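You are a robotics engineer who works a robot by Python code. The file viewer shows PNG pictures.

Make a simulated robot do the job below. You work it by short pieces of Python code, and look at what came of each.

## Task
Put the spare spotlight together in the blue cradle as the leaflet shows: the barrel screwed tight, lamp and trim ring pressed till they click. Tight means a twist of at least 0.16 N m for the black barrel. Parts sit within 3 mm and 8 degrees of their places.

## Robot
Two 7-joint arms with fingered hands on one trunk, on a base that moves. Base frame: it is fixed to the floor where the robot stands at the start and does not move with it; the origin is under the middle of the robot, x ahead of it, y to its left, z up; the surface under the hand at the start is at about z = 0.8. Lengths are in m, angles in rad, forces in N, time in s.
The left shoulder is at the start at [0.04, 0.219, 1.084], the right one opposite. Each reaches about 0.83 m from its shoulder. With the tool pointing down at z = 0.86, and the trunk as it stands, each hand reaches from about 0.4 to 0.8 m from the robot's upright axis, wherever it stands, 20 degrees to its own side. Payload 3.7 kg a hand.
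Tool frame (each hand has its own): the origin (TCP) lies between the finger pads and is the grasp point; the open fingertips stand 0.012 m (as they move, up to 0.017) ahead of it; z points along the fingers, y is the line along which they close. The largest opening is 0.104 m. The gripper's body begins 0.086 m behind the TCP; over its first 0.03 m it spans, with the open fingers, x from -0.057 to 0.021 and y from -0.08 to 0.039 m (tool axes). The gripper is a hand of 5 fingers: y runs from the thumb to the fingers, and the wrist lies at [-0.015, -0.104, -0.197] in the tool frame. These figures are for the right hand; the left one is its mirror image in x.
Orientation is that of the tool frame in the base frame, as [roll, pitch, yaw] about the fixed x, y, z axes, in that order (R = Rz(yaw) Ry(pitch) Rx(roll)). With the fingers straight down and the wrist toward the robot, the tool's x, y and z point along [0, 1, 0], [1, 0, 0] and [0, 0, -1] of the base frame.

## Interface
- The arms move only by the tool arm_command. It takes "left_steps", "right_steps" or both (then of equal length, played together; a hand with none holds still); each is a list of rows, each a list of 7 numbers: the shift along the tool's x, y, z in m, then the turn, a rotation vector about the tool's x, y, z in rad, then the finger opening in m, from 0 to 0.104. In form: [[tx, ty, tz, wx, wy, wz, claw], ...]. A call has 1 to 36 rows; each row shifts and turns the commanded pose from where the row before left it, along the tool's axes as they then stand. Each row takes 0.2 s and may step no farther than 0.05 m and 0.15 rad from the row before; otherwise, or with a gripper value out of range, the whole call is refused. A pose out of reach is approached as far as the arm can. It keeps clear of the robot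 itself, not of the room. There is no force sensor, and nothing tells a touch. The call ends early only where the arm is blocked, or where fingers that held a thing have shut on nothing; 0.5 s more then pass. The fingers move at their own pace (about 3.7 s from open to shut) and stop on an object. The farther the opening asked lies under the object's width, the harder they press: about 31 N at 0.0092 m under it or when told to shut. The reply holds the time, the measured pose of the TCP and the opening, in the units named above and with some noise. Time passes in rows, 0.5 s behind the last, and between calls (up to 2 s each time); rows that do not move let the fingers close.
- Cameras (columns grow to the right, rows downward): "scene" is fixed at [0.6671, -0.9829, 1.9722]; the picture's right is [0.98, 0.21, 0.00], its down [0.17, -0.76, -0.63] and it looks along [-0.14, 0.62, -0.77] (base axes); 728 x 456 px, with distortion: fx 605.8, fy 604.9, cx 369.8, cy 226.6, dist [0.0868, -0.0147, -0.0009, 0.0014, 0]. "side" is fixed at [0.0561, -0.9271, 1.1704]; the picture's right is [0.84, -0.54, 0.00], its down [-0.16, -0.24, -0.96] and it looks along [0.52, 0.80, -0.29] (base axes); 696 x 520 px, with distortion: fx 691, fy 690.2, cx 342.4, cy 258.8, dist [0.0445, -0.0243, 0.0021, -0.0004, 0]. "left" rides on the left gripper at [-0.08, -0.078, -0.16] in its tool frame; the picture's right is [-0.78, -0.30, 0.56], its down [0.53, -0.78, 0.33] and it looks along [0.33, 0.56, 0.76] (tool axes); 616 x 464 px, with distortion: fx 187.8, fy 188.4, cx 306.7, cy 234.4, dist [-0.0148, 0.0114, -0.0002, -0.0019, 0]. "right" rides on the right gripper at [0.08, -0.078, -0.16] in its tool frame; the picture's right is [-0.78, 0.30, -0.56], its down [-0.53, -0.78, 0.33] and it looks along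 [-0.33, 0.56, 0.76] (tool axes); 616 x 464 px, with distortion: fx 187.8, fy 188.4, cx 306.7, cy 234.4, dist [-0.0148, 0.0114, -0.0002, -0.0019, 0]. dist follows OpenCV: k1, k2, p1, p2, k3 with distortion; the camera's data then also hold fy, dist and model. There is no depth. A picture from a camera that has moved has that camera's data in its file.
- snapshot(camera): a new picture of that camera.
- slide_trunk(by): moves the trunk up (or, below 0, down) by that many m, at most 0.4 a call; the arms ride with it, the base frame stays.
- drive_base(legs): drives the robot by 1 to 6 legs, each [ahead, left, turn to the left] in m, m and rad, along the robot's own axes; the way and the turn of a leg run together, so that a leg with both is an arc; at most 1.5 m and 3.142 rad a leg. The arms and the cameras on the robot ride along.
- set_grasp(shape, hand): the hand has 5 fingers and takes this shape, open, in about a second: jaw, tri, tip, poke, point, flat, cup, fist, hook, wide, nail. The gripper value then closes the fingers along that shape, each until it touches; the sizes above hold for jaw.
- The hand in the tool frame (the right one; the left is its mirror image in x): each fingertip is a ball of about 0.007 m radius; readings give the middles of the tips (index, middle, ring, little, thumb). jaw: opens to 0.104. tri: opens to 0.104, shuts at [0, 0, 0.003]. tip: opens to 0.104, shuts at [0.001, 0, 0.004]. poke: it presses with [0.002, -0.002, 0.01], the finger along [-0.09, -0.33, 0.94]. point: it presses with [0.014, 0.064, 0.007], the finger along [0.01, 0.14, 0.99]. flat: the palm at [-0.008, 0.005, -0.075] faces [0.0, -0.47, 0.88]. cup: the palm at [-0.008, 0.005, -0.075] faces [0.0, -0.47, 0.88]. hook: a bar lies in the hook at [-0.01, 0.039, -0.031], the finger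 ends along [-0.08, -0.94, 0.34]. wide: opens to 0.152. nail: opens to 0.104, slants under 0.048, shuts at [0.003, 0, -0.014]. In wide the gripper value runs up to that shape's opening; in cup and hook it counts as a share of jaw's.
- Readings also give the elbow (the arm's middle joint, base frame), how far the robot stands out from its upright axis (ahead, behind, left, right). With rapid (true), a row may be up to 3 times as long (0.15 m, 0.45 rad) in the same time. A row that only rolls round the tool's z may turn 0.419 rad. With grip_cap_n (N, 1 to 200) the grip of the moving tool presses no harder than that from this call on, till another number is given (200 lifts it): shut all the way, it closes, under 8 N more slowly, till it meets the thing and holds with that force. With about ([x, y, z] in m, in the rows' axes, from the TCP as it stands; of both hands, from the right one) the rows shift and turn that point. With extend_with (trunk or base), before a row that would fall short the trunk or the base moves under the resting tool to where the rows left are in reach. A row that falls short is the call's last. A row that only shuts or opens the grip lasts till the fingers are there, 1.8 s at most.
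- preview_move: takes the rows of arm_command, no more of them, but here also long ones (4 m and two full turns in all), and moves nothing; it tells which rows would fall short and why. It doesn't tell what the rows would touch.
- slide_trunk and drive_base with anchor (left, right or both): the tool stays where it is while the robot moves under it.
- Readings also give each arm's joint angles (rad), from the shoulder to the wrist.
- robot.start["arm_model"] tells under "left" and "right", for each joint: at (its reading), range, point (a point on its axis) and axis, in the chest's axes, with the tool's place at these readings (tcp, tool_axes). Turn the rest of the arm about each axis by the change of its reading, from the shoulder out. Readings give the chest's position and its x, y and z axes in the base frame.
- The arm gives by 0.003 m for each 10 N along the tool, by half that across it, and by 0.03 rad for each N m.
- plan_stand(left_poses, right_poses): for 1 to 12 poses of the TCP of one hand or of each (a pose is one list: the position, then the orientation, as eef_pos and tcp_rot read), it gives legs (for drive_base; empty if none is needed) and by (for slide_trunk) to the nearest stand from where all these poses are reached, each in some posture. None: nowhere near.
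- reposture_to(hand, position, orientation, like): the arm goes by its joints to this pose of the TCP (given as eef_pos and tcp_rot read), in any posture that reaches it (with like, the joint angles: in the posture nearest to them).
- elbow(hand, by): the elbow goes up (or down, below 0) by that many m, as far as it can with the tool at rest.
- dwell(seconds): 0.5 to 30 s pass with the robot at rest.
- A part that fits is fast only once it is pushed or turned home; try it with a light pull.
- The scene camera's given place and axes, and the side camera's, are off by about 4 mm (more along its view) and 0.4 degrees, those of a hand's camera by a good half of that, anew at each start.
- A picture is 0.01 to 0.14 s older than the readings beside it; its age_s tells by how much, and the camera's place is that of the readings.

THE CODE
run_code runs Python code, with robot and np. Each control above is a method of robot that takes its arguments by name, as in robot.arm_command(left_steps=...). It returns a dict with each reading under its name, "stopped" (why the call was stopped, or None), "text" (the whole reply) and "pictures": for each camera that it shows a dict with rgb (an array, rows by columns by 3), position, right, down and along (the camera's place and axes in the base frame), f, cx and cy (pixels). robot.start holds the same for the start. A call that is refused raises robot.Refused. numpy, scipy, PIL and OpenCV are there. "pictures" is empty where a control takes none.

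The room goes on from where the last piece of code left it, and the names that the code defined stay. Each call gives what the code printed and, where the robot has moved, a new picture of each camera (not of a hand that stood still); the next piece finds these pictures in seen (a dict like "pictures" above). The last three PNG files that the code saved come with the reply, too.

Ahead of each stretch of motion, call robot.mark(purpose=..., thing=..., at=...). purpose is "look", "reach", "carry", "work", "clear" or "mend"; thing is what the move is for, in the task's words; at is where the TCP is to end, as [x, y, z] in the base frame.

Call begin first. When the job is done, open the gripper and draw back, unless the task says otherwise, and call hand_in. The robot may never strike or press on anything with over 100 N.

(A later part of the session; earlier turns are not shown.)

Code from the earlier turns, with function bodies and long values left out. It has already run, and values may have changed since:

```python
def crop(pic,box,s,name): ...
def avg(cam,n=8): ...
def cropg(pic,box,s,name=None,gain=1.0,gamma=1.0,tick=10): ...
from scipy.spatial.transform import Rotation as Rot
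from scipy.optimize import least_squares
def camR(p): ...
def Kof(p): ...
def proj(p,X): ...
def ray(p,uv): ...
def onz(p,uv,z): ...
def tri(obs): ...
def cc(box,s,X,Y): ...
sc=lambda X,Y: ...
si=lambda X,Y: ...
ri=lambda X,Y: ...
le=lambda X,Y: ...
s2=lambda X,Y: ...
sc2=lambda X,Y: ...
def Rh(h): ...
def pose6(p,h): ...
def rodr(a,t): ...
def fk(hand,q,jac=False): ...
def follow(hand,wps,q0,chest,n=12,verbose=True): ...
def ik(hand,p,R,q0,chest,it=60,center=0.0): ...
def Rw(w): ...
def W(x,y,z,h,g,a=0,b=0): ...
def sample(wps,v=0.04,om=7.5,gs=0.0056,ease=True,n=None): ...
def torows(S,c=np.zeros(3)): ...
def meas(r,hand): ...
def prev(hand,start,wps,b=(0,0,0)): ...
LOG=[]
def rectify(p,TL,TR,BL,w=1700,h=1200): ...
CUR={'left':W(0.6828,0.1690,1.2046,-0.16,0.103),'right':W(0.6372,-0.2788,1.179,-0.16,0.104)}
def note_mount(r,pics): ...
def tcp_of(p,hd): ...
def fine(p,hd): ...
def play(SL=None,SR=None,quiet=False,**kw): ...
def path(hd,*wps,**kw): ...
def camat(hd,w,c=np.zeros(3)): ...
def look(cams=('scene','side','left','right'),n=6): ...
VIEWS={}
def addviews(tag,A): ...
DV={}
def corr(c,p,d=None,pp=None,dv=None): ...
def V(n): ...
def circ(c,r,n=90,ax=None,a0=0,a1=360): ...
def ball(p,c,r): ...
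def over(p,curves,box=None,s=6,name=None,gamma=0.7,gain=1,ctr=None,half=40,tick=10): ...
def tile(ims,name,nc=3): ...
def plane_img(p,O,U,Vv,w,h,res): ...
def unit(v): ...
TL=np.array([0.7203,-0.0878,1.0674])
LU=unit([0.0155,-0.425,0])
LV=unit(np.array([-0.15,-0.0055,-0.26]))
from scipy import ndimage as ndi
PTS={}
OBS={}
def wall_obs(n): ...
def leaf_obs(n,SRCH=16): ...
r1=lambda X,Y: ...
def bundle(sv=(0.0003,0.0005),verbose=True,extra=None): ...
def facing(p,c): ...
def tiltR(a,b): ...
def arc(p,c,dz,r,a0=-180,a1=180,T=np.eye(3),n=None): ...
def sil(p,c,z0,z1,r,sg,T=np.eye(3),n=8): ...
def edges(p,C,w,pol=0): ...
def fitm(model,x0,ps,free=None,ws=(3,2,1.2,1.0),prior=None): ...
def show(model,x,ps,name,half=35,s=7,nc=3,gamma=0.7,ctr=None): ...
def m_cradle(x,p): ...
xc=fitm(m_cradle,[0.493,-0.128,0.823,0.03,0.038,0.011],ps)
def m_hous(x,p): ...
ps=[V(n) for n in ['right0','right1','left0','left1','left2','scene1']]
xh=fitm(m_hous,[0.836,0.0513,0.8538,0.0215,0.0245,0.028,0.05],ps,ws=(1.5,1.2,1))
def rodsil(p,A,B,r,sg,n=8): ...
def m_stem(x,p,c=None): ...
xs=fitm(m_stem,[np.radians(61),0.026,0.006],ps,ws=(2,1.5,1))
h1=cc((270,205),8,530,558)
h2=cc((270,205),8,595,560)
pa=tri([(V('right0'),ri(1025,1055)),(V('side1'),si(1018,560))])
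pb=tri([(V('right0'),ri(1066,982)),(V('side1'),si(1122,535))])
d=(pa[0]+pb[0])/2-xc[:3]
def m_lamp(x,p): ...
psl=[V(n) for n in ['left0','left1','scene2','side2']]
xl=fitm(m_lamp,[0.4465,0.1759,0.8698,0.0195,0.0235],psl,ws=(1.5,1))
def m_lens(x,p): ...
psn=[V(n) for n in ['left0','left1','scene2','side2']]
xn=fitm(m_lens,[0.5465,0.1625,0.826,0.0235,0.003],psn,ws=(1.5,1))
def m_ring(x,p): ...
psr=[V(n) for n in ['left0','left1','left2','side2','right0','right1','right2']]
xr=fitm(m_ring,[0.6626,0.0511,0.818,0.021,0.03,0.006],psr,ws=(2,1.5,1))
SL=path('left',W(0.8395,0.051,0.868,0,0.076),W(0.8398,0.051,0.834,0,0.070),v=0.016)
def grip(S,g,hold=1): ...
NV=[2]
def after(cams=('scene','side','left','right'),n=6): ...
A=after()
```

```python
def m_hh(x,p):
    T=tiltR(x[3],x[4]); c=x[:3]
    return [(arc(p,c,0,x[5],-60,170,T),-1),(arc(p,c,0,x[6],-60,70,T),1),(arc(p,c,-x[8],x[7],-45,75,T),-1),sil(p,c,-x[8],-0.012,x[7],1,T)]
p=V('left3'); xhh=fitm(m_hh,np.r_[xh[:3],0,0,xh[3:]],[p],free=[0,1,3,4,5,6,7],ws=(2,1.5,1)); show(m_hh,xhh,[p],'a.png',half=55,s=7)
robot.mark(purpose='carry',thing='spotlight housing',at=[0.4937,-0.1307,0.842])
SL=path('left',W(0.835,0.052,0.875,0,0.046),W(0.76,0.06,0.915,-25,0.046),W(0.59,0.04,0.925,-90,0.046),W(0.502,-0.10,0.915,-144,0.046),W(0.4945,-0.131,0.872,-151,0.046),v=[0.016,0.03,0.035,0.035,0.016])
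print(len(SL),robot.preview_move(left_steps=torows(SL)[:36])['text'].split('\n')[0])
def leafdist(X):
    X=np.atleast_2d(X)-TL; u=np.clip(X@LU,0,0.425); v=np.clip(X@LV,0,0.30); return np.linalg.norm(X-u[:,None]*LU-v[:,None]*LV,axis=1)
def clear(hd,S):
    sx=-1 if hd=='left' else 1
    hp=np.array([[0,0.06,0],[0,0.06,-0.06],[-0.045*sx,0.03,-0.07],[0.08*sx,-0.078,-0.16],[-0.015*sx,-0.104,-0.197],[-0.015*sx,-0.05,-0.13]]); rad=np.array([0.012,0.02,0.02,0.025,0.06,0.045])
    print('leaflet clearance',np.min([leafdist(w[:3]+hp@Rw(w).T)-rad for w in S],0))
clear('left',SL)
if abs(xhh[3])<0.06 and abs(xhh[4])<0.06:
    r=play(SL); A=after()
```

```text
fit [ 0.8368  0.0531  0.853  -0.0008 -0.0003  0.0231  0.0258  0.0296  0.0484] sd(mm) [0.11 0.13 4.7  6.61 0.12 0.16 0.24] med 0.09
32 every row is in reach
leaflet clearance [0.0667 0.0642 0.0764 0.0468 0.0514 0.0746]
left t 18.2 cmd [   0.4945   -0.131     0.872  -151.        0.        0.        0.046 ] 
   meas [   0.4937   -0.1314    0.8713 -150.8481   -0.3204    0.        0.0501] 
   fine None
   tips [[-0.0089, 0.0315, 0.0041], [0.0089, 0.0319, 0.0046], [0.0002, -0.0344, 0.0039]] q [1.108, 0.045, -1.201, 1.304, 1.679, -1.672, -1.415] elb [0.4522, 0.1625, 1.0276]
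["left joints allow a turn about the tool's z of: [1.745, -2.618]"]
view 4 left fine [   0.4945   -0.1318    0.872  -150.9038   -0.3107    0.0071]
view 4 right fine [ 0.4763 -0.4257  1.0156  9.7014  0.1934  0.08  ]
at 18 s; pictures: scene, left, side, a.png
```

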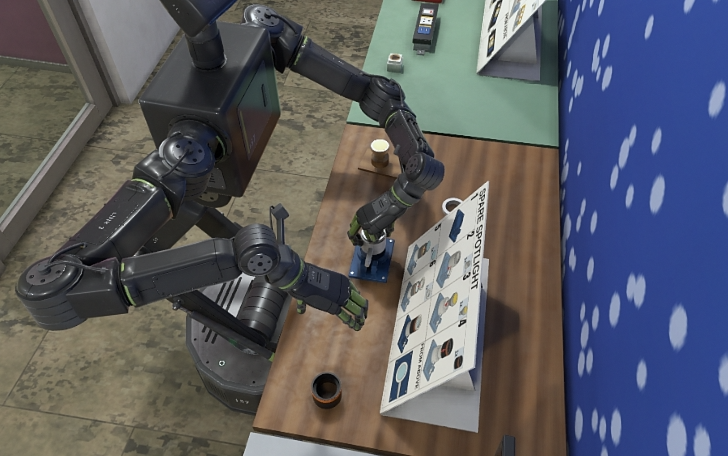

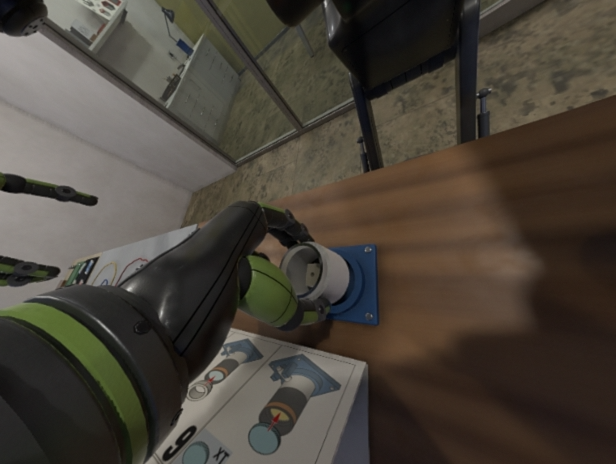

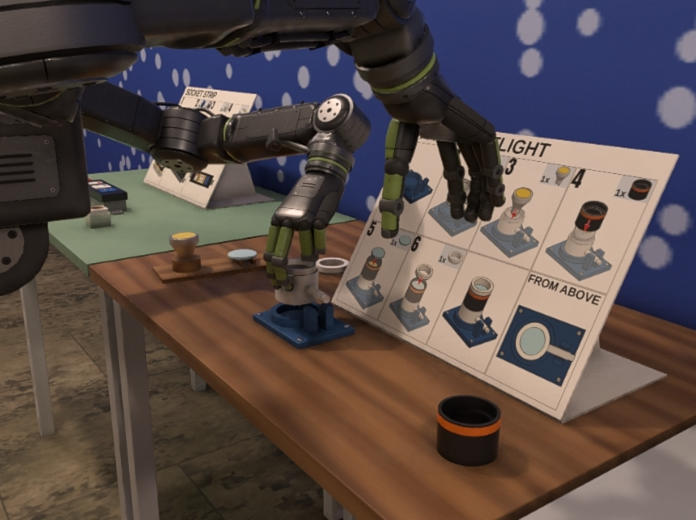

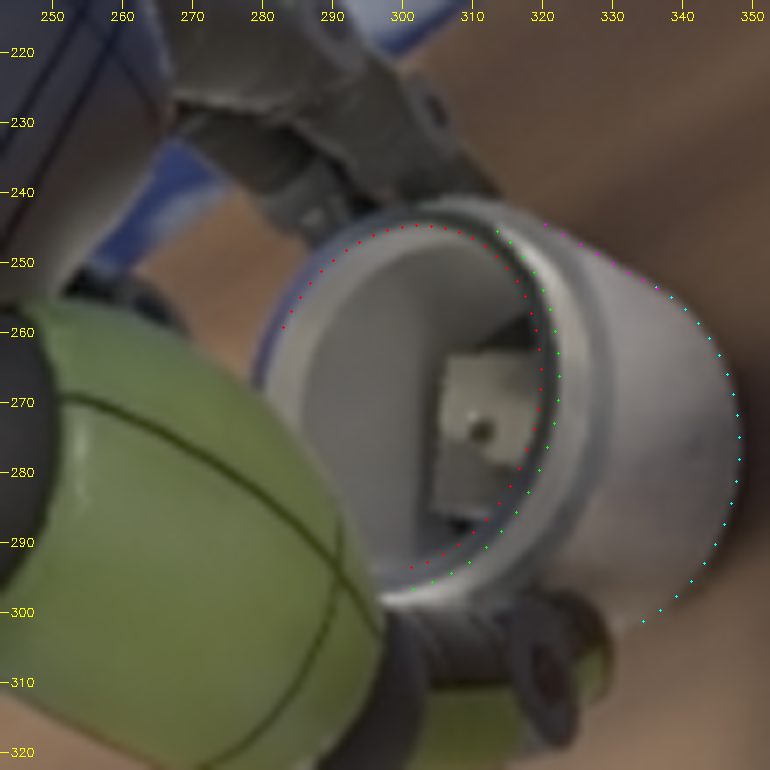

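```python
for n in ['left3','left4','right4']: print(n,wall_obs(n),leaf_obs(n))
def screw_obs(n,ids=('sA','sB','sC','sD')):
    p=V(n)
    for k in ids:
        X=PTS[k]; res=0.00025; m=24
        im,valid=plane_img(p,X-[m*res,m*res,0],np.array([1.,0,0]),np.array([0,1.,0]),2*m+1,2*m+1,res)
        if not valid.all(): continue
        rb=im[...,0]/(im[...,2]+1); yy,xx=np.mgrid[-m:m+1,-m:m+1]; wt=np.clip((rb-0.6)/0.2,0,1)*(np.hypot(xx,yy)<m)
        ar=wt.sum()*res*res
        if not 1.2e-5<ar<5.5e-5: print(n,k,'skip',ar); continue
        cy,cx=ndi.center_of_mass(wt); OBS[(n,k)]=proj(p,X+[(cx-m)*res,(cy-m)*res,0])[0]; print(n,k,round((cx-m)*res*1000,2),round((cy-m)*res*1000,2))
screw_obs('left4',('sA','sB')); screw_obs('right2')
bundle()
ps=[V(n) for n in ['right0','right1','right2','scene2','side1']]
xc=fitm(m_cradle,xc,ps,ws=(2,1.2,1))
ps=[V(n) for n in ['right0','right1','left0','left1','left2','scene1']]
xh=fitm(m_hous,xh,ps,ws=(1.5,1.2,1))
def m_hh2(x,p):
    T=tiltR(x[3],x[4]); c=x[:3]
    if p['f']<300 and np.linalg.norm(p['position']-c)<0.25: return m_hh(x,p)
    return [(arc(p,c,-x[8],x[7],-75,75,T),-1),sil(p,c,-x[8],-0.025,x[7],1,T),sil(p,c,-x[8],-0.035,x[7],-1,T)]
ps=[V(n) for n in ['left4','side4','right4','scene4']]
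x0=np.r_[0.496,-0.131,0.891,0,0,xh[3:]]
x1=fitm(m_hh2,x0,ps[:1],free=[0,1,2,3,4],ws=(3,2,1.5,1))
x2=fitm(m_hh2,x1,ps[:3],free=[0,1,2,3,4,7],ws=(2,1.5,1))
show(lambda x,p:m_hh2(x,p)+m_cradle(xc,p)[:2],x2,ps,'a.png',half=48,s=7,nc=2,ctr=[0.494,-0.135,0.85])
print(fine(A['left'],'left'))
```

```text
left3 2 0
left4 0 3
right4 5 36
left4 sA skip 5.980752e-05
left4 sB 2.78 -2.32
right2 sA 0.32 0.71
right2 sB -0.02 0.48
right2 sC 0.09 0.13
right2 sD 0.1 0.2
scene [ 1.8 -4.3  1.9  4.4 -3.4  0.1] +- [1.3 1.7 1.6 1.1 1.  1. ]
side [-2.  -0.8  3.4 -0.8 -0.6  0.2] +- [1.3 1.6 1.2 1.4 1.3 1.3]
left [ 0.9 -2.1  1.3  2.9  0.7 -0.4] +- [0.8 0.6 1.1 1.2 1.2 1. ]
right [ 1.6 -0.7  4.8 -4.1 -2.6  1.4] +- [1.  0.7 1.  1.  1.2 0.9]
pp [-0.3076 -0.2986] cost 45.80246878240621 487
left0 12 rms 0.12 [ 0.2 -0.1 -0.2 -0.  -0.5  0.2]
left1 11 rms 0.06 [-0.3  0.1  0.3  0.2  0.6 -0.2]
left2 3 rms 0.21 [-0.1  0.1 -0.   0.1  0.1 -0. ]
left3 2 rms 0.06 [ 0.1 -0.2 -0.1 -0.2 -0.1 -0. ]
left4 4 rms 0.11 [ 0.1  0.   0.1 -0.  -0.1  0.1]
right0 45 rms 0.11 [ 0.5  0.1 -0.2  0.3 -0.6 -1.1]
right1 51 rms 0.08 [ 0.  -0.3  0.3 -0.2  0.3 -0.5]
right2 46 rms 0.07 [-0.3  0.1 -0.  -0.1  0.2  0.8]
right4 41 rms 0.09 [-0.3  0.  -0.  -0.1  0.1  0.8]
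scene0 6 rms 0.16 
scene2 51 rms 0.05 
side0 6 rms 0.20 
side1 46 rms 0.06 
fit [ 0.4948 -0.1322  0.8243  0.0299  0.0379  0.0118] sd(mm) [0.05 0.07 0.09 0.04 0.08 0.18] med 0.1
fit [0.8388 0.0505 0.8527 0.0228 0.0259 0.0297 0.0482] sd(mm) [0.1  0.08 0.21 0.08 0.09 0.08 0.31] med 0.11
fit [ 0.4955 -0.131   0.8912  0.0166 -0.0115  0.0228  0.0259  0.0297  0.0482] sd(mm) [0.14 0.23 0.4  3.68 3.14] med 0.1
fit [ 0.4954 -0.1313  0.8907  0.0171 -0.011   0.0228  0.0259  0.0298  0.0482] sd(mm) [0.09 0.09 0.13 3.32 2.99 0.07] med 0.11
[   0.4945   -0.1318    0.872  -150.9038   -0.3107    0.0071]
at 18 s; pictures: a.png
```

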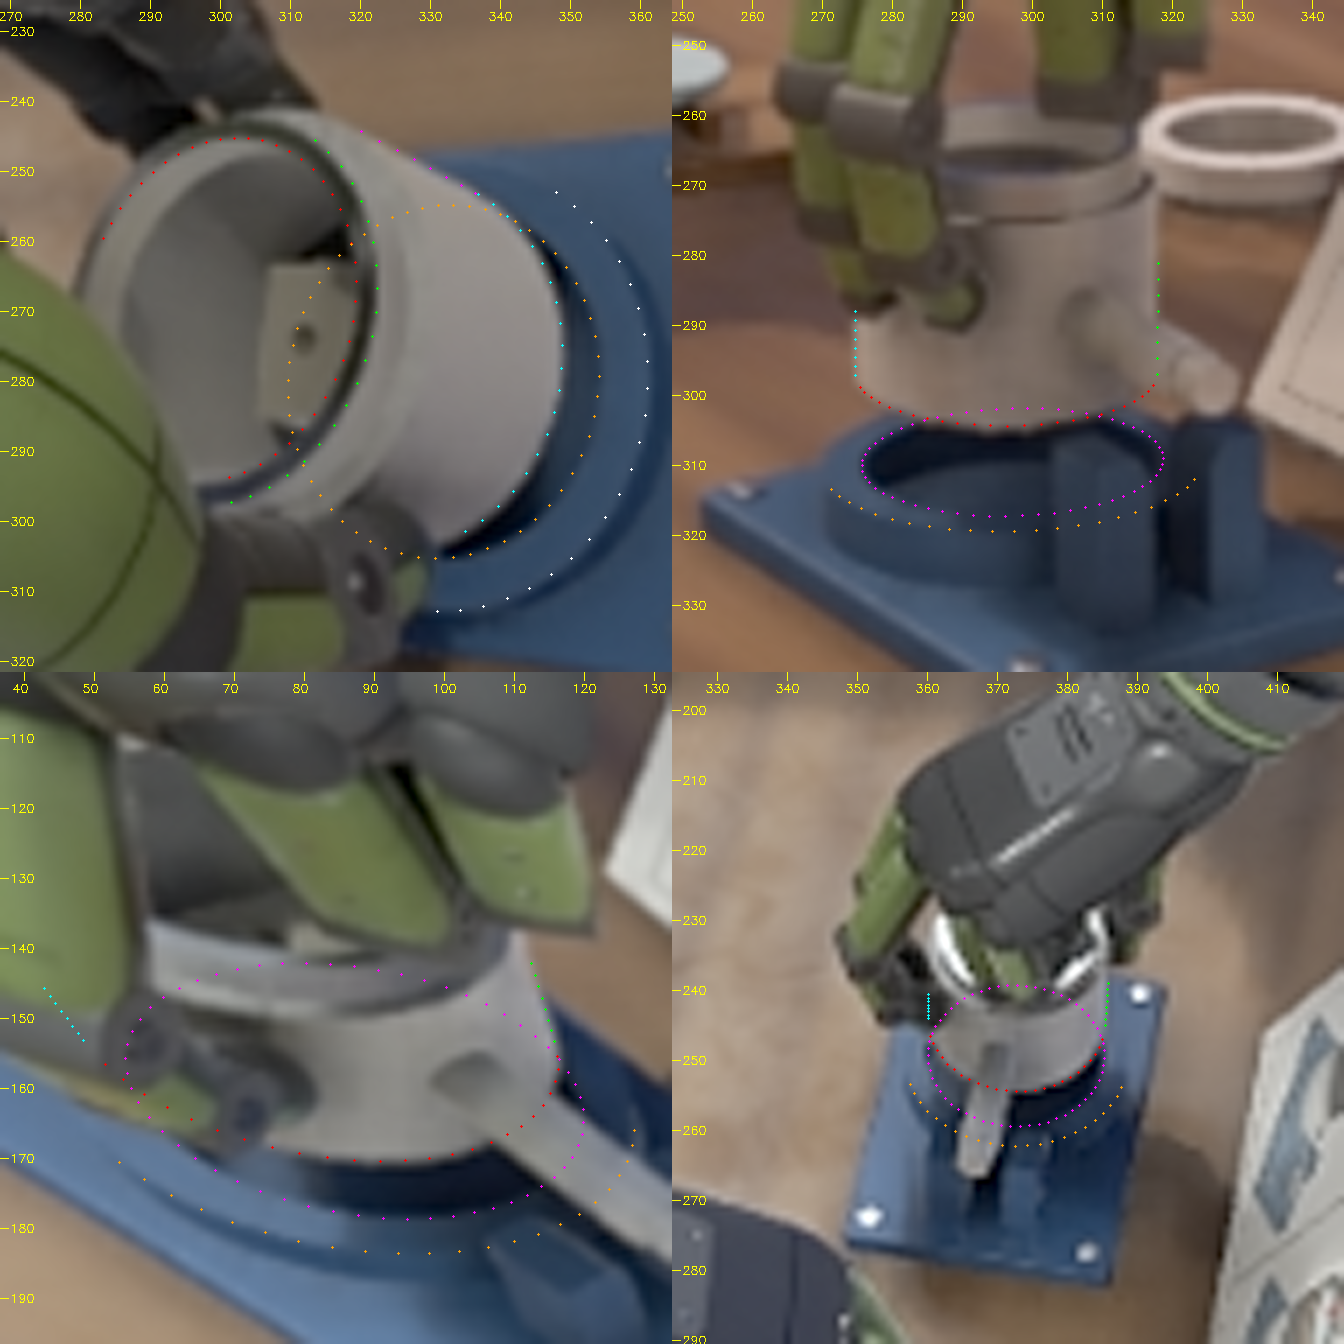

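```python
print(leaf_obs('left4')); screw_obs('left4',('sA','sB')); screw_obs('right1'); screw_obs('right0')
bundle()
ps=[V(n) for n in ['right0','right1','right2','scene2','side1']]
xc=fitm(m_cradle,xc,ps,ws=(2,1.2,1))
def m_cr4(x,p): return [(arc(p,x[:3],0,x[3],-70,50),1),(arc(p,x[:3],0,x[4],-70,60),-1)]
xc4=fitm(m_cr4,xc,[V('left4')],free=[0,1],ws=(2,1.2,1))
ps=[V(n) for n in ['left4','side4','right4','scene4']]
x1=fitm(m_hh2,x0,ps[:1],free=[0,1,2,3,4],ws=(3,2,1.5,1))
x2=fitm(m_hh2,x1,ps,free=[0,1,2,3,4,7],ws=(2,1.5,1))
print('bottom',x2[:3]+tiltR(*x2[3:5])@[0,0,-0.0482],x1[:3]+tiltR(*x1[3:5])@[0,0,-0.0482])
def m_stem2(x,p):
    T=tiltR(*x2[3:5]); d=T@np.array([np.cos(x[0]),np.sin(x[0]),0]); o=x2[:3]+T@[0,0,-x[1]]
    return [rodsil(p,o+0.05*d,o+0.068*d,x[2],s) for s in (1,-1)]
xs=fitm(m_stem2,[np.radians(-89),0.0263,0.0055],ps[1:],ws=(3,2,1.5,1)); print(np.degrees(xs[0]))
show(lambda x,p:m_stem2(x,p)+m_cr4(xc4,p),xs,ps,'a.png',half=48,s=6,nc=2,ctr=[0.494,-0.16,0.84])
```

```text
3
left4 sA -0.09 -0.77
left4 sB 0.41 -0.63
right1 sA skip 6.1613624e-05
right1 sB skip 5.6963316e-05
right1 sC 0.25 -0.63
right1 sD -0.03 -0.21
right0 sA 0.1 -0.36
right0 sB 0.15 -0.04
right0 sC -0.11 0.03
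right0 sD 0.64 -0.77
scene [ 1.8 -4.   1.7  4.3 -3.5  0.2] +- [1.3 1.6 1.6 1.1 1.  1. ]
side [-1.8 -0.7  3.3 -0.9 -0.6  0.2] +- [1.3 1.6 1.2 1.4 1.3 1.3]
left [ 0.9 -2.2  1.2  3.   0.8 -0.6] +- [0.8 0.6 1.1 1.2 1.2 1. ]
right [ 1.7 -0.5  4.9 -4.3 -2.6  1.3] +- [0.9 0.7 1.  1.  1.2 0.9]
pp [-0.3101 -0.2808] cost 45.404444605096 489
left0 12 rms 0.12 [ 0.2 -0.1 -0.2 -0.1 -0.5  0.2]
left1 11 rms 0.06 [-0.3  0.1  0.3  0.2  0.6 -0.2]
left2 3 rms 0.21 [-0.1  0.1 -0.   0.1  0.1 -0. ]
left3 2 rms 0.06 [ 0.1 -0.2 -0.1 -0.1 -0.1 -0. ]
left4 5 rms 0.11 [ 0.1 -0.   0.1 -0.  -0.1  0. ]
right0 45 rms 0.10 [ 0.5  0.1 -0.2  0.3 -0.6 -1.1]
right1 51 rms 0.08 [ 0.1 -0.3  0.3 -0.3  0.3 -0.5]
right2 46 rms 0.07 [-0.3  0.1  0.  -0.1  0.1  0.8]
right4 41 rms 0.09 [-0.3  0.  -0.  -0.1  0.1  0.8]
scene0 6 rms 0.15 
scene2 51 rms 0.05 
side0 6 rms 0.22 
side1 46 rms 0.06 
fit [ 0.4948 -0.1323  0.8243  0.0299  0.0379  0.0118] sd(mm) [0.05 0.07 0.09 0.04 0.08 0.18] med 0.1
fit [ 0.4948 -0.1316  0.8243  0.0299  0.0379  0.0118] sd(mm) [0.13 0.1 ] med 0.09
fit [ 0.4954 -0.1308  0.8915  0.0163 -0.0112  0.0228  0.0259  0.0297  0.0482] sd(mm) [0.14 0.23 0.4  3.68 3.14] med 0.1
fit [ 0.4952 -0.1313  0.8908  0.0158 -0.0082  0.0228  0.0259  0.0299  0.0482] sd(mm) [0.09 0.09 0.13 3.01 2.97 0.07] med 0.1
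bottom [ 0.4945 -0.1309  0.8426] [ 0.4946 -0.1303  0.8433]
fit [-1.5507  0.0276  0.0064] sd(mm) [2.41 0.26 0.1 ] med 0.1
-88.84917865298888
at 18 s; pictures: a.png
```

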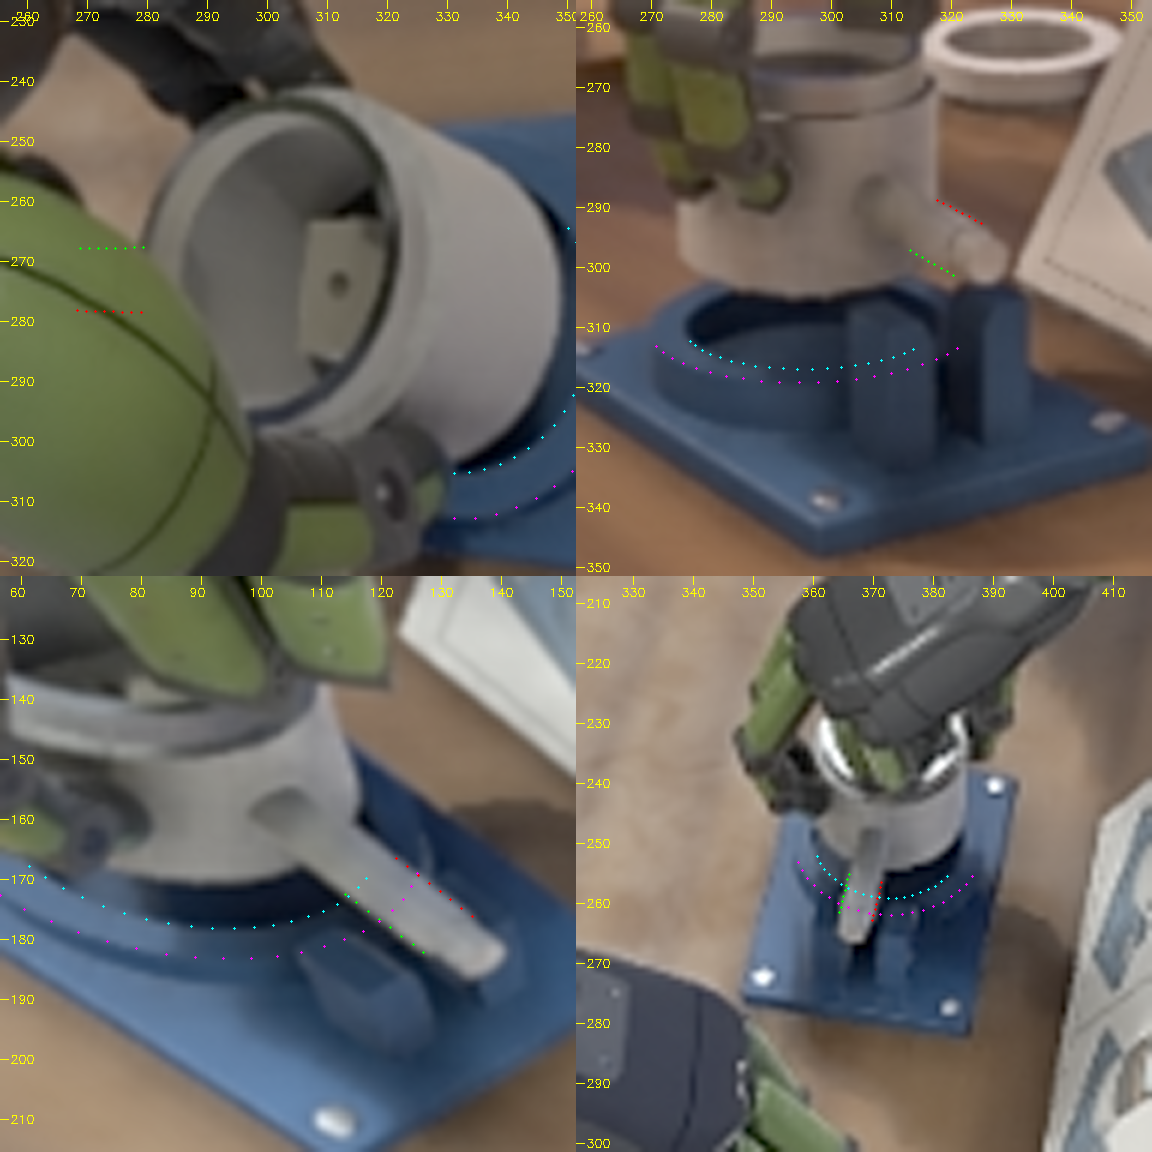

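```python
def adjust(w,about,to,tilt=(0,0),dh=0,g=None):
    # waypoint that stands the held part upright, turns it by dh and brings its point 'about' to 'to'
    D=Rot.from_rotvec([0,0,np.radians(dh)]).as_matrix()@tiltR(*tilt).T
    R=D@Rw(w); p=np.array(to)+D@(w[:3]-np.array(about))
    h=np.degrees(np.arctan2(R[1,1]-R[0,0],R[0,1]+R[1,0])); h=w[3]+dh+((h-w[3]-dh+180)%360-180)
    v=np.degrees(Rot.from_matrix(Rh(h).T@R).as_rotvec()); return np.r_[p,h,v[:2],w[6] if g is None else g]
def dz(w,d,g=None):
    w=w.copy(); w[2]+=d
    if g is not None: w[6]=g
    return w
w1=adjust(CUR['left'],[0.4945,-0.1309,0.8428],[0.4948,-0.1322,0.829],(0.016,-0.009),0.8)
SL=path('left',w1,dz(w1,-0.0172),v=[0.006,0.004]); print(SL)
robot.mark(purpose='carry',thing='spotlight housing',at=[0.4948,-0.1325,0.842])
r=play(SL); A=after()
ps=[V(f'{c}{NV[0]}') for c in ['left','side','right','scene']]
def m_top(x,p):
    T=tiltR(x[3],x[4]); c=x[:3]
    if p['f']<300 and np.linalg.norm(p['position']-c)<0.25: return m_hh(x,p)[:2]+[sil(p,c,-0.035,-0.012,x[7],1,T)]
    return [sil(p,c,-0.033,-0.012,x[7],1,T)]
x3=fitm(m_top,np.r_[0.4948,-0.132,0.8607,0,0,xh[3:]],ps[:2],free=[0,1,2],ws=(3,2,1))
show(lambda x,p:m_top(x,p),x3,ps,'a.png',half=48,s=6,nc=2,ctr=[0.494,-0.14,0.84])
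```

```text
[[   0.4945   -0.131     0.872  -151.        0.        0.        0.046 ]
 [   0.4945   -0.1313    0.8693 -150.8075    0.1328    0.2155    0.046 ]
 [   0.4944   -0.1317    0.8645 -150.4622    0.3709    0.6019    0.046 ]
 [   0.4943   -0.132     0.8595 -150.2153    0.5413    0.8783    0.046 ]
 [   0.4943   -0.132     0.8551 -150.2       0.5518    0.8954    0.046 ]
 [   0.4943   -0.132     0.851  -150.2       0.5518    0.8954    0.046 ]
 [   0.4943   -0.132     0.8473 -150.2       0.5518    0.8954    0.046 ]
 [   0.4943   -0.132     0.844  -150.2       0.5518    0.8954    0.046 ]
 [   0.4943   -0.132     0.8419 -150.2       0.5518    0.8954    0.046 ]
 [   0.4943   -0.132     0.841  -150.2       0.5518    0.8954    0.046 ]]
left t 20.4 cmd [   0.4943   -0.132     0.841  -150.2       0.5518    0.8954    0.046 ] 
   meas [   0.4935   -0.1316    0.8414 -150.2728    0.435     0.6303    0.0501] 
   fine None
   tips [[-0.0089, 0.0315, 0.0041], [0.0089, 0.0319, 0.0046], [-0.0007, -0.0347, 0.003]] q [1.079, 0.056, -1.246, 1.295, 1.651, -1.613, -1.45] elb [0.4475, 0.169, 1.017]
["left joints allow a turn about the tool's z of: [1.745, -2.793]"]
view 5 left fine [   0.4935   -0.1323    0.8427 -150.344     0.4291    0.6521]
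view 5 right fine [ 0.476  -0.4258  1.0157  9.7083  0.1986  0.0712]
Traceback (most recent call last):
  File "code23", line 21, in <module>
    x3=fitm(m_top,np.r_[0.4948,-0.132,0.8607,0,0,xh[3:]],ps[:2],free=[0,1,2],ws=(3,2,1))
  File "code17", line 28, in fitm
    s=least_squares(f,x[free],loss='cauchy',f_scale=0.25,x_scale=0.001); x[free]=s.x
  File "code17", line 25, in f
    z=x.copy(); z[free]=y; out=[((proj(p,sp(C)[0])-e[0])*e[1]).sum(1)*e[2] for p,Ep in zip(ps,E) for C,e in zip(model(z,p),Ep)]
                                  ~~~~~~~~~~~~~~~~^~~~~
ValueError: operands could not be broadcast together with shapes (8,2) (38,2)
at 20 s; pictures: scene, left, side
```

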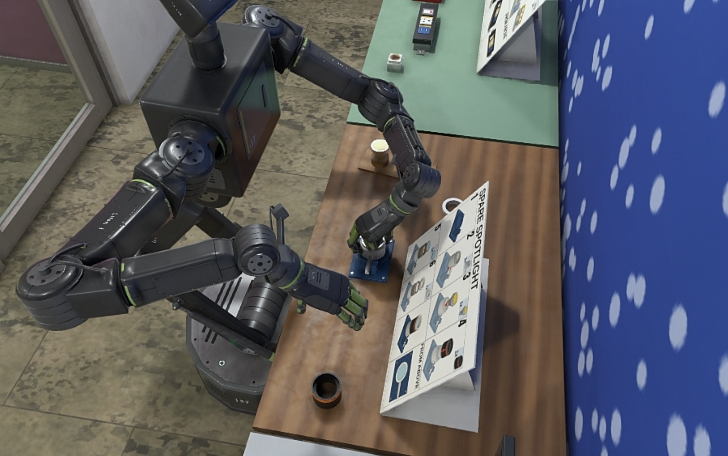

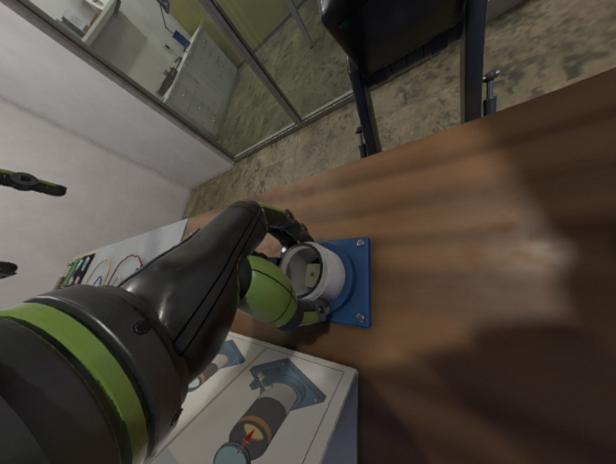

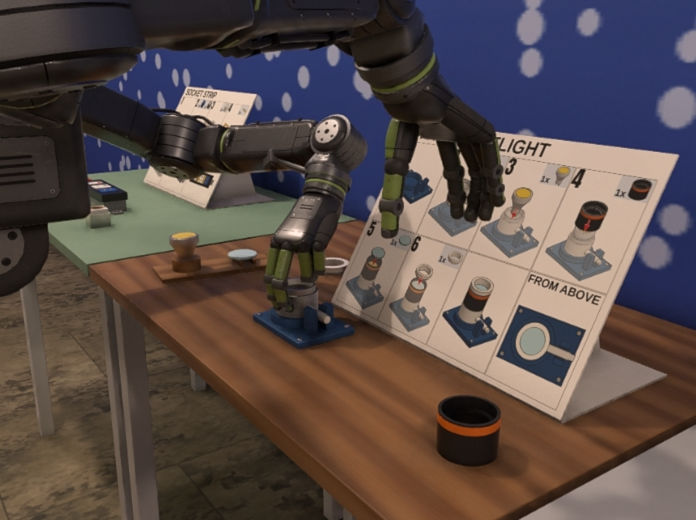

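```python
def fitm(model,x0,ps,free=None,ws=(3,2,1.2,1.0),prior=None,quiet=False):
    x=np.array(x0,float); free=list(range(len(x))) if free is None else list(free)
    sp=lambda C:(C if isinstance(C,tuple) else (C,0))
    for w in ws:
        E=[[edges(p,sp(C)[0],w,sp(C)[1]) for C in model(x,p)] for p in ps]
        def f(y):
            z=x.copy(); z[free]+=y; out=[((proj(p,sp(C)[0])-e[0])*e[1]).sum(1)*e[2] for p,Ep in zip(ps,E) for C,e in zip(model(z,p),Ep)]
            return np.concatenate(out),(prior(z) if prior is not None else np.zeros(0))
        for it in range(6):
            r0,p0=f(np.zeros(len(free))); r=np.r_[r0,p0]; J=np.stack([(np.concatenate(f(1e-6*e))-r)/1e-6 for e in np.eye(len(free))],1)
            s_=max(0.3,w/(1+it)); wt=np.r_[1/(1+(r0/s_)**2),np.ones(len(p0))]
            Hh=J.T@(J*wt[:,None])+np.eye(len(free))*10; x[free]-=np.linalg.solve(Hh,J.T@(wt*r))
    sd=0.3*np.sqrt(np.diag(np.linalg.inv(Hh)))
    if not quiet: print('fit',x,'sd(mm)',(sd*1000).round(2),'med',np.median(np.abs(r0[r0!=0])).round(2))
    return x
def V(n):
    p=corr(*VIEWS[n],dv=DV.get(n)); p['cam']=VIEWS[n][0]; p['name']=n; return p
ps=[V(f'{c}{NV[0]}') for c in ['left','side','right','scene']]
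x3=fitm(m_top,np.r_[0.4948,-0.132,0.8607,0,0,xh[3:]],ps[:2],free=[0,1,2],ws=(3,2,1))
show(lambda x,p:m_top(x,p)+[arc(p,x[:3],0,0.026)],x3,ps,'a.png',half=48,s=6,nc=2,ctr=[0.494,-0.14,0.84])
```

```text
fit [ 0.4943 -0.1313  0.8627  0.      0.      0.0228  0.0259  0.0297  0.0482] sd(mm) [0.12 0.25 0.43] med 0.17
at 20 s; pictures: a.png
```

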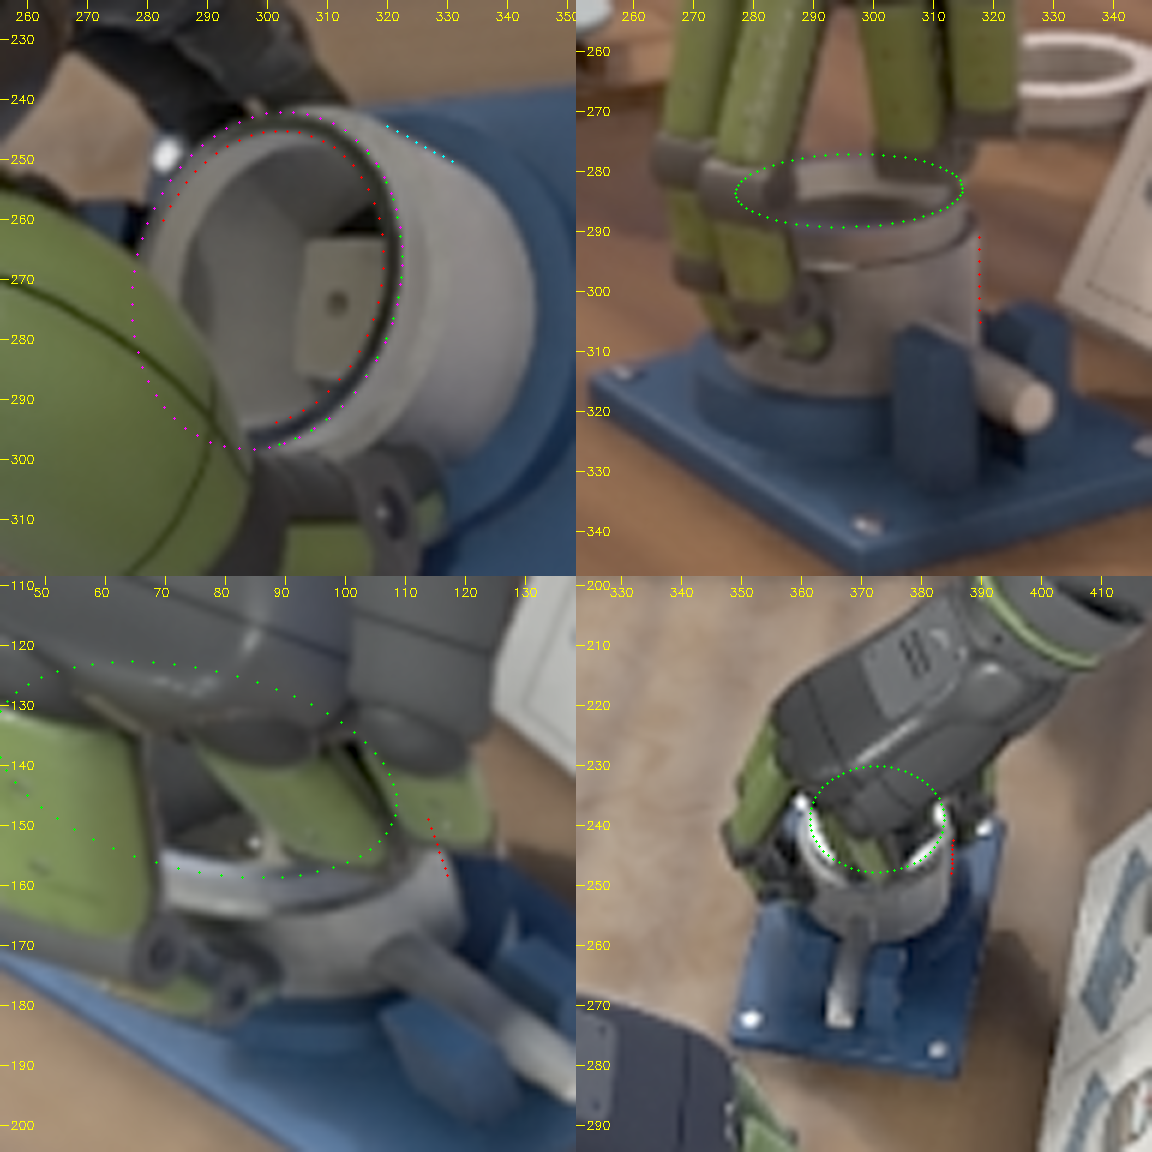

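```python
psl=[V(n) for n in ['left0','left1','scene2','side2']]
xl=fitm(m_lamp,xl,psl,ws=(2,1.5,1))
w=CUR['left']
robot.mark(purpose='clear',thing='spotlight housing',at=[0.494,-0.132,0.89])
S1=np.array([w,dz(w,0,0.070)])
r=play(S1,quiet=True); print(r['left_gripper_width'])
robot.mark(purpose='reach',thing='lamp',at=[float(xl[0]),float(xl[1]),0.868])
SL=path('left',W(0.4943,-0.132,0.885,-150,0.070),W(0.485,-0.06,0.925,-140,0.070),W(0.453,0.14,0.925,-110,0.070),W(xl[0],xl[1],0.897,-105,0.070),v=[0.018,0.035,0.04,0.02])
print(len(SL),robot.preview_move(left_steps=torows(SL))['text'].split('\n')[0]); clear('left',SL)
r=play(SL); A=after()
p=V(f'left{NV[0]}'); xl2=fitm(m_lamp,xl,[p],free=[0,1],ws=(3,2,1))
show(m_lamp,xl2,[p,V(f'side{NV[0]}')],'a.png',half=55,s=7,nc=2)
ps=[V(f'{c}{NV[0]}') for c in ['side','right','scene']]
def m_seat(x,p): return [arc(p,x[:3],0,x[3],120,240),arc(p,x[:3],0,x[4]),sil(p,x[:3],-0.033,-0.012,x[5],1),sil(p,x[:3],-0.033,-0.012,x[5],-1)]
n=f'right{NV[0]}'; DV[n]=DV['right4']; ps[1]=V(n)
xseat=fitm(m_seat,[0.4948,-0.132,0.861,0.0228,0.026,0.0297],ps,ws=(1.5,1)); show(m_seat,xseat,ps,'b.png',half=45,s=6)
```

```text
fit [0.4481 0.1746 0.8692 0.0199 0.024 ] sd(mm) [0.06 0.08 0.1  0.05 0.09] med 0.27
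0.072
15 every row is in reach
leaflet clearance [0.1226 0.1403 0.1048 0.131  0.0398 0.0615]
left t 25.6 cmd [   0.4481    0.1746    0.897  -105.        0.        0.        0.07  ] 
   meas [   0.4474    0.1745    0.8976 -105.1832   -0.1485   -0.1146    0.072 ] 
   fine None
   tips [[-0.0092, 0.0413, 0.0043], [0.0089, 0.042, 0.0041], [0.0003, -0.0433, 0.0025]] q [0.756, 1.196, -0.846, 2.063, 1.887, -1.349, -1.122] elb [0.2632, 0.4598, 1.0796]
["left joints allow a turn about the tool's z of: [2.618, -1.222]"]
view 6 left fine [   0.448     0.1748    0.8977 -105.1888   -0.3015   -0.0423]
view 6 right fine [ 0.4763 -0.424   1.0166  9.8303  0.1248  0.0135]
fit [0.4485 0.1747 0.8692 0.0199 0.024 ] sd(mm) [0.08 0.08] med 0.2
fit [ 0.495  -0.1308  0.8623  0.0226  0.026   0.0297] sd(mm) [0.07 0.12 0.12 0.11 0.05 0.07] med 0.19
at 26 s; pictures: scene, left, side, a.png, b.png
```

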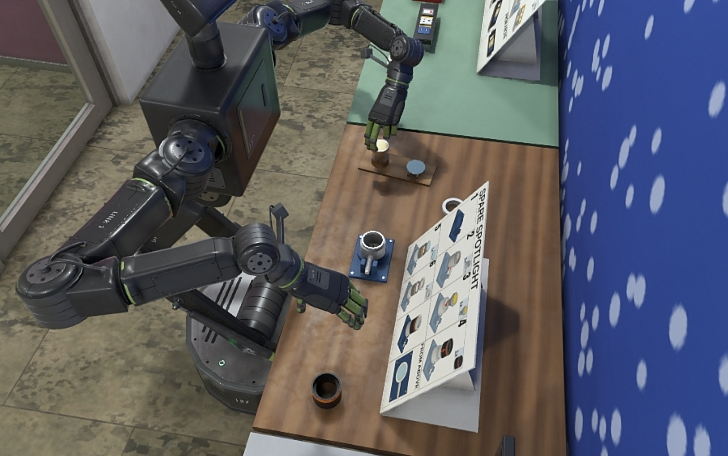

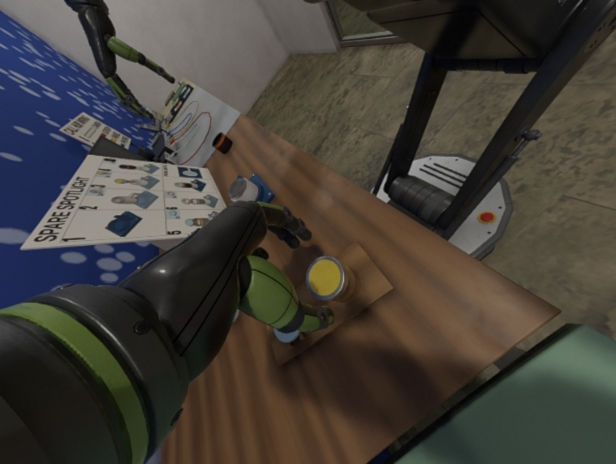

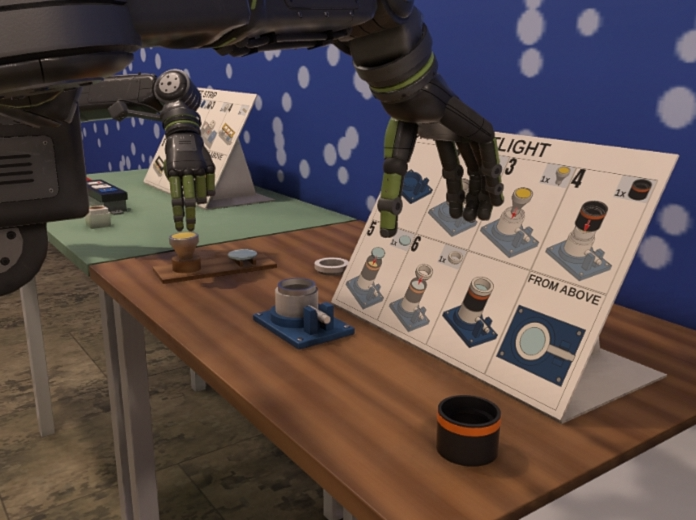

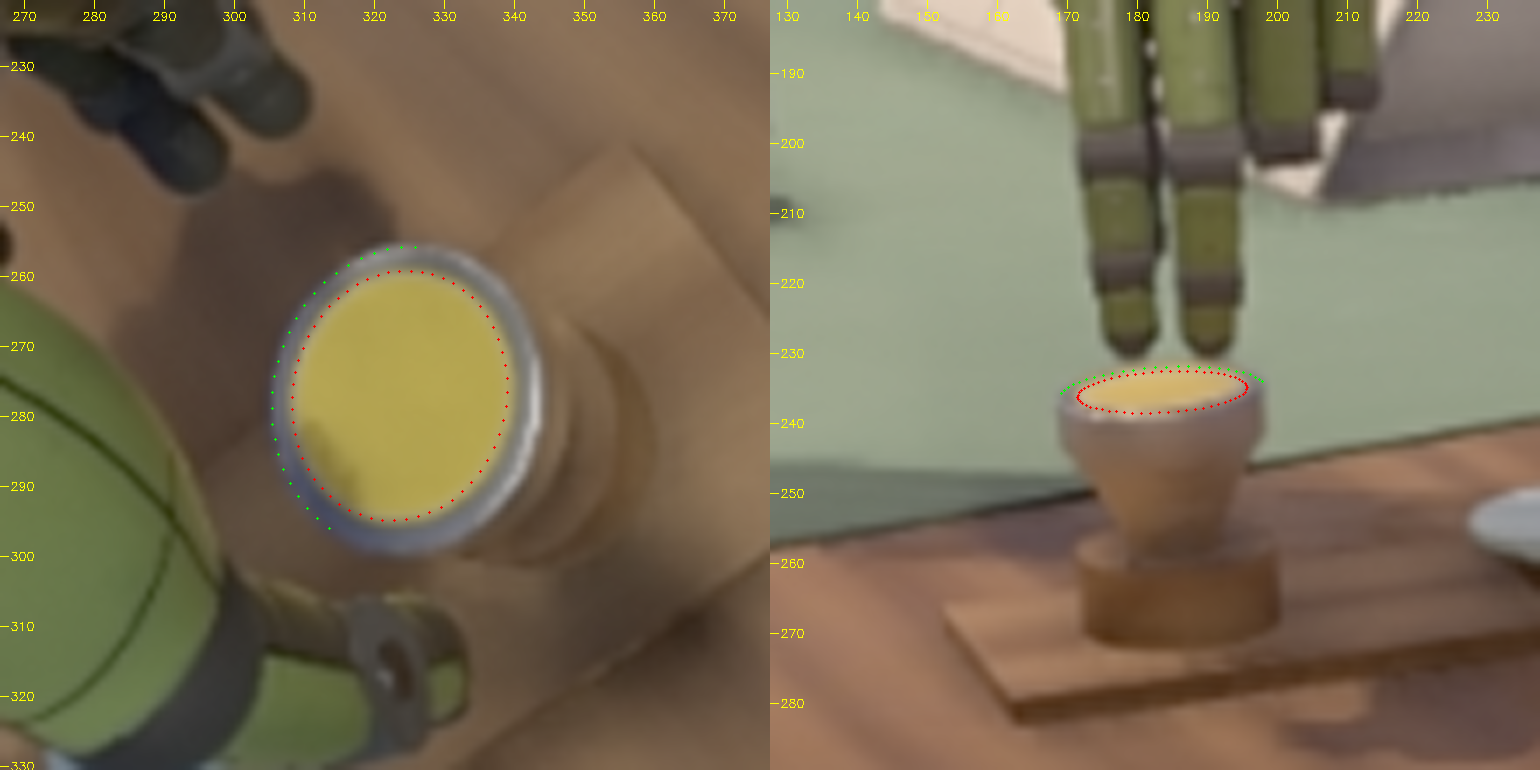

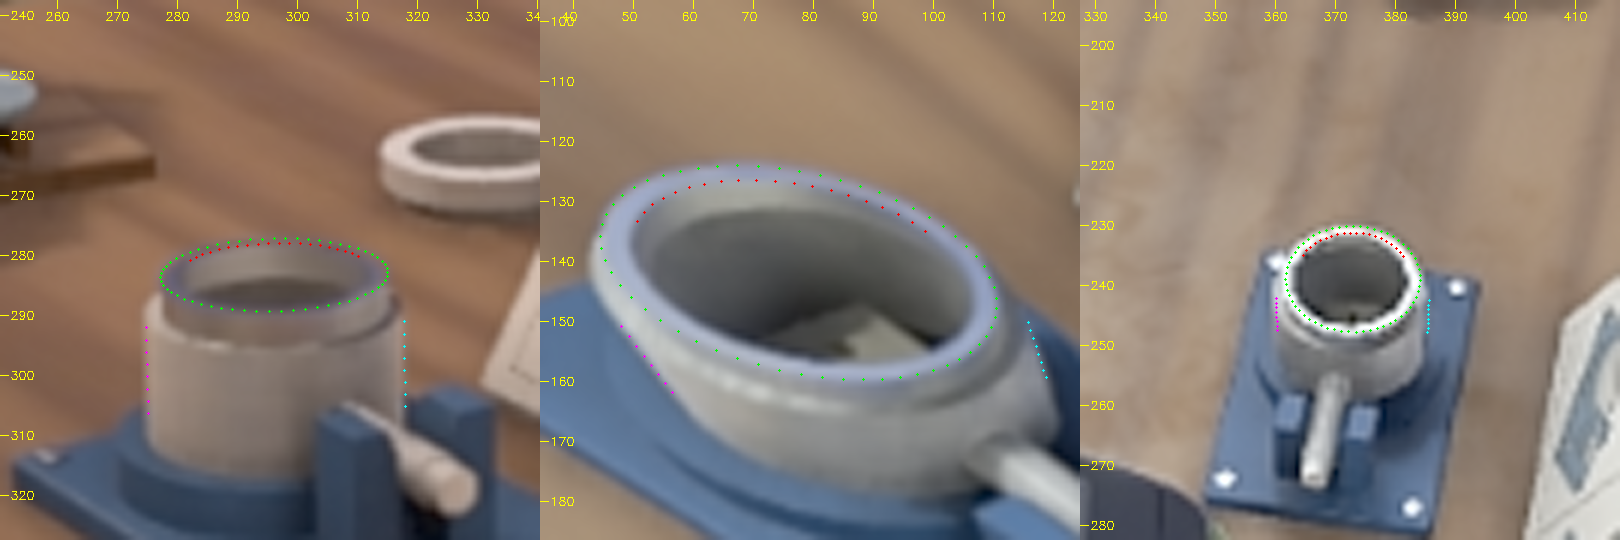

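```python
for n in ['left5','left6','right6']: print(n,wall_obs(n) if n!='left6' else 0,leaf_obs(n))
screw_obs('left5',('sA','sB')); screw_obs('right6',('sA','sC','sD'))
OBS[('left6','lamp')]=proj(V('left6'),xl2[:3])[0]
bundle()
psl=[V(n) for n in ['left0','left1','scene2','side2','left6']]
xl=fitm(m_lamp,xl,psl,ws=(2,1.5,1)); xl2=fitm(m_lamp,xl,psl[-1:],free=[0,1],ws=(2,1)); print(fine(A['left'],'left'))
robot.mark(purpose='reach',thing='lamp',at=[float(xl2[0]),float(xl2[1]),0.868])
SL=path('left',W(xl2[0],xl2[1]-0.0008,0.8672,-105,0.060),v=0.012)
r=play(grip(SL,0.034,2),grip_cap_n=25); A=after(('left','side'))
p=V(f'left{NV[0]}')
def m_lampT(x,p): return [arc(p,x[:3],0,0.0199,-60,170,T=tiltR(x[3],x[4]))] if p['cam']=='left' else [arc(p,x[:3],0,0.0199,T=tiltR(x[3],x[4]))]
xl3=fitm(m_lampT,np.r_[xl2[:3],0,0],[p],free=[0,1,3,4],ws=(3,2,1))
show(m_lampT,xl3,[p,V(f'side{NV[0]}')],'a.png',half=55,s=7,nc=2)
```

```text
left5 0 1
left6 0 37
right6 5 37
left5 sA -0.03 -0.44
left5 sB 0.52 -0.09
right6 sA 0.67 0.91
right6 sC 1.04 0.69
right6 sD 0.99 1.14
scene [ 1.7 -6.5  3.4  6.2 -3.8 -0.7] +- [1.2 1.5 1.5 0.9 0.9 0.8]
side [-2.8 -2.2  4.3  1.1 -1.8  0.8] +- [1.2 1.5 1.1 1.1 1.1 1.2]
left [ 0.8 -2.3  2.5  4.5 -2.3 -0.5] +- [0.8 0.5 1.  1.1 0.8 0.8]
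right [ 1.1 -0.6  5.  -3.2 -3.9  2.1] +- [0.9 0.6 1.  0.9 1.1 0.7]
pp [-0.1257 -0.2825] cost 70.62132875826579 661
left0 12 rms 0.16 [ 0.1 -0.1 -0.3 -0.3 -0.2  0.2]
left1 11 rms 0.08 [-0.4  0.1  0.4  0.1  0.8 -0.1]
left2 3 rms 0.22 [-0.   0.2 -0.   0.1  0.  -0.1]
left3 2 rms 0.10 [ 0.2 -0.1 -0.2 -0.1 -0.1 -0. ]
left4 5 rms 0.13 [-0.   0.1 -0.1  0.1  0.1  0. ]
left5 3 rms 0.15 [ 0.  -0.  -0.1  0.  -0.   0. ]
left6 38 rms 0.10 [ 0.2 -0.2  0.3  0.1 -0.6 -0. ]
right0 45 rms 0.10 [ 0.5 -0.  -0.1  0.1 -0.7 -1. ]
right1 51 rms 0.07 [-0.1 -0.4  0.3 -0.5  0.2 -0.5]
right2 46 rms 0.07 [-0.2 -0.2 -0.1 -0.4  0.   0.9]
right4 41 rms 0.10 [-0.2 -0.3 -0.1 -0.4  0.   0.8]
right6 45 rms 0.06 [-0.1  0.9  0.   1.   0.3 -0.2]
scene0 6 rms 0.15 
scene2 51 rms 0.05 
side0 6 rms 0.26 
side1 46 rms 0.06 
fit [0.4482 0.1745 0.8678 0.0202 0.0243] sd(mm) [0.05 0.05 0.08 0.04 0.07] med 0.23
fit [0.4481 0.1746 0.8678 0.0202 0.0243] sd(mm) [0.07 0.07] med 0.11
[   0.448     0.1748    0.8977 -105.1888   -0.3015   -0.0423]
left t 28.2 cmd [   0.4481    0.1738    0.8672 -105.        0.        0.        0.034 ] 
   meas [   0.4465    0.1728    0.8681 -105.1832   -0.1485   -0.1146    0.0386] 
   fine None
   tips [[-0.0097, 0.0272, 0.0041], [0.0092, 0.0289, 0.0045], [-0.0004, -0.0276, 0.0033]] q [0.698, 1.182, -0.874, 2.039, 1.836, -1.299, -1.168] elb [0.2617, 0.4569, 1.0674]
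["left joints allow a turn about the tool's z of: [2.793, -1.222]"]
view 7 left fine [   0.4471    0.1726    0.8681 -105.1915   -0.2172   -0.0058]
fit [0.4474 0.1738 0.8678 0.404  0.0764] sd(mm) [ 0.2   0.12 18.97 11.48] med 0.27
at 28 s; pictures: scene, left, side, a.png
```

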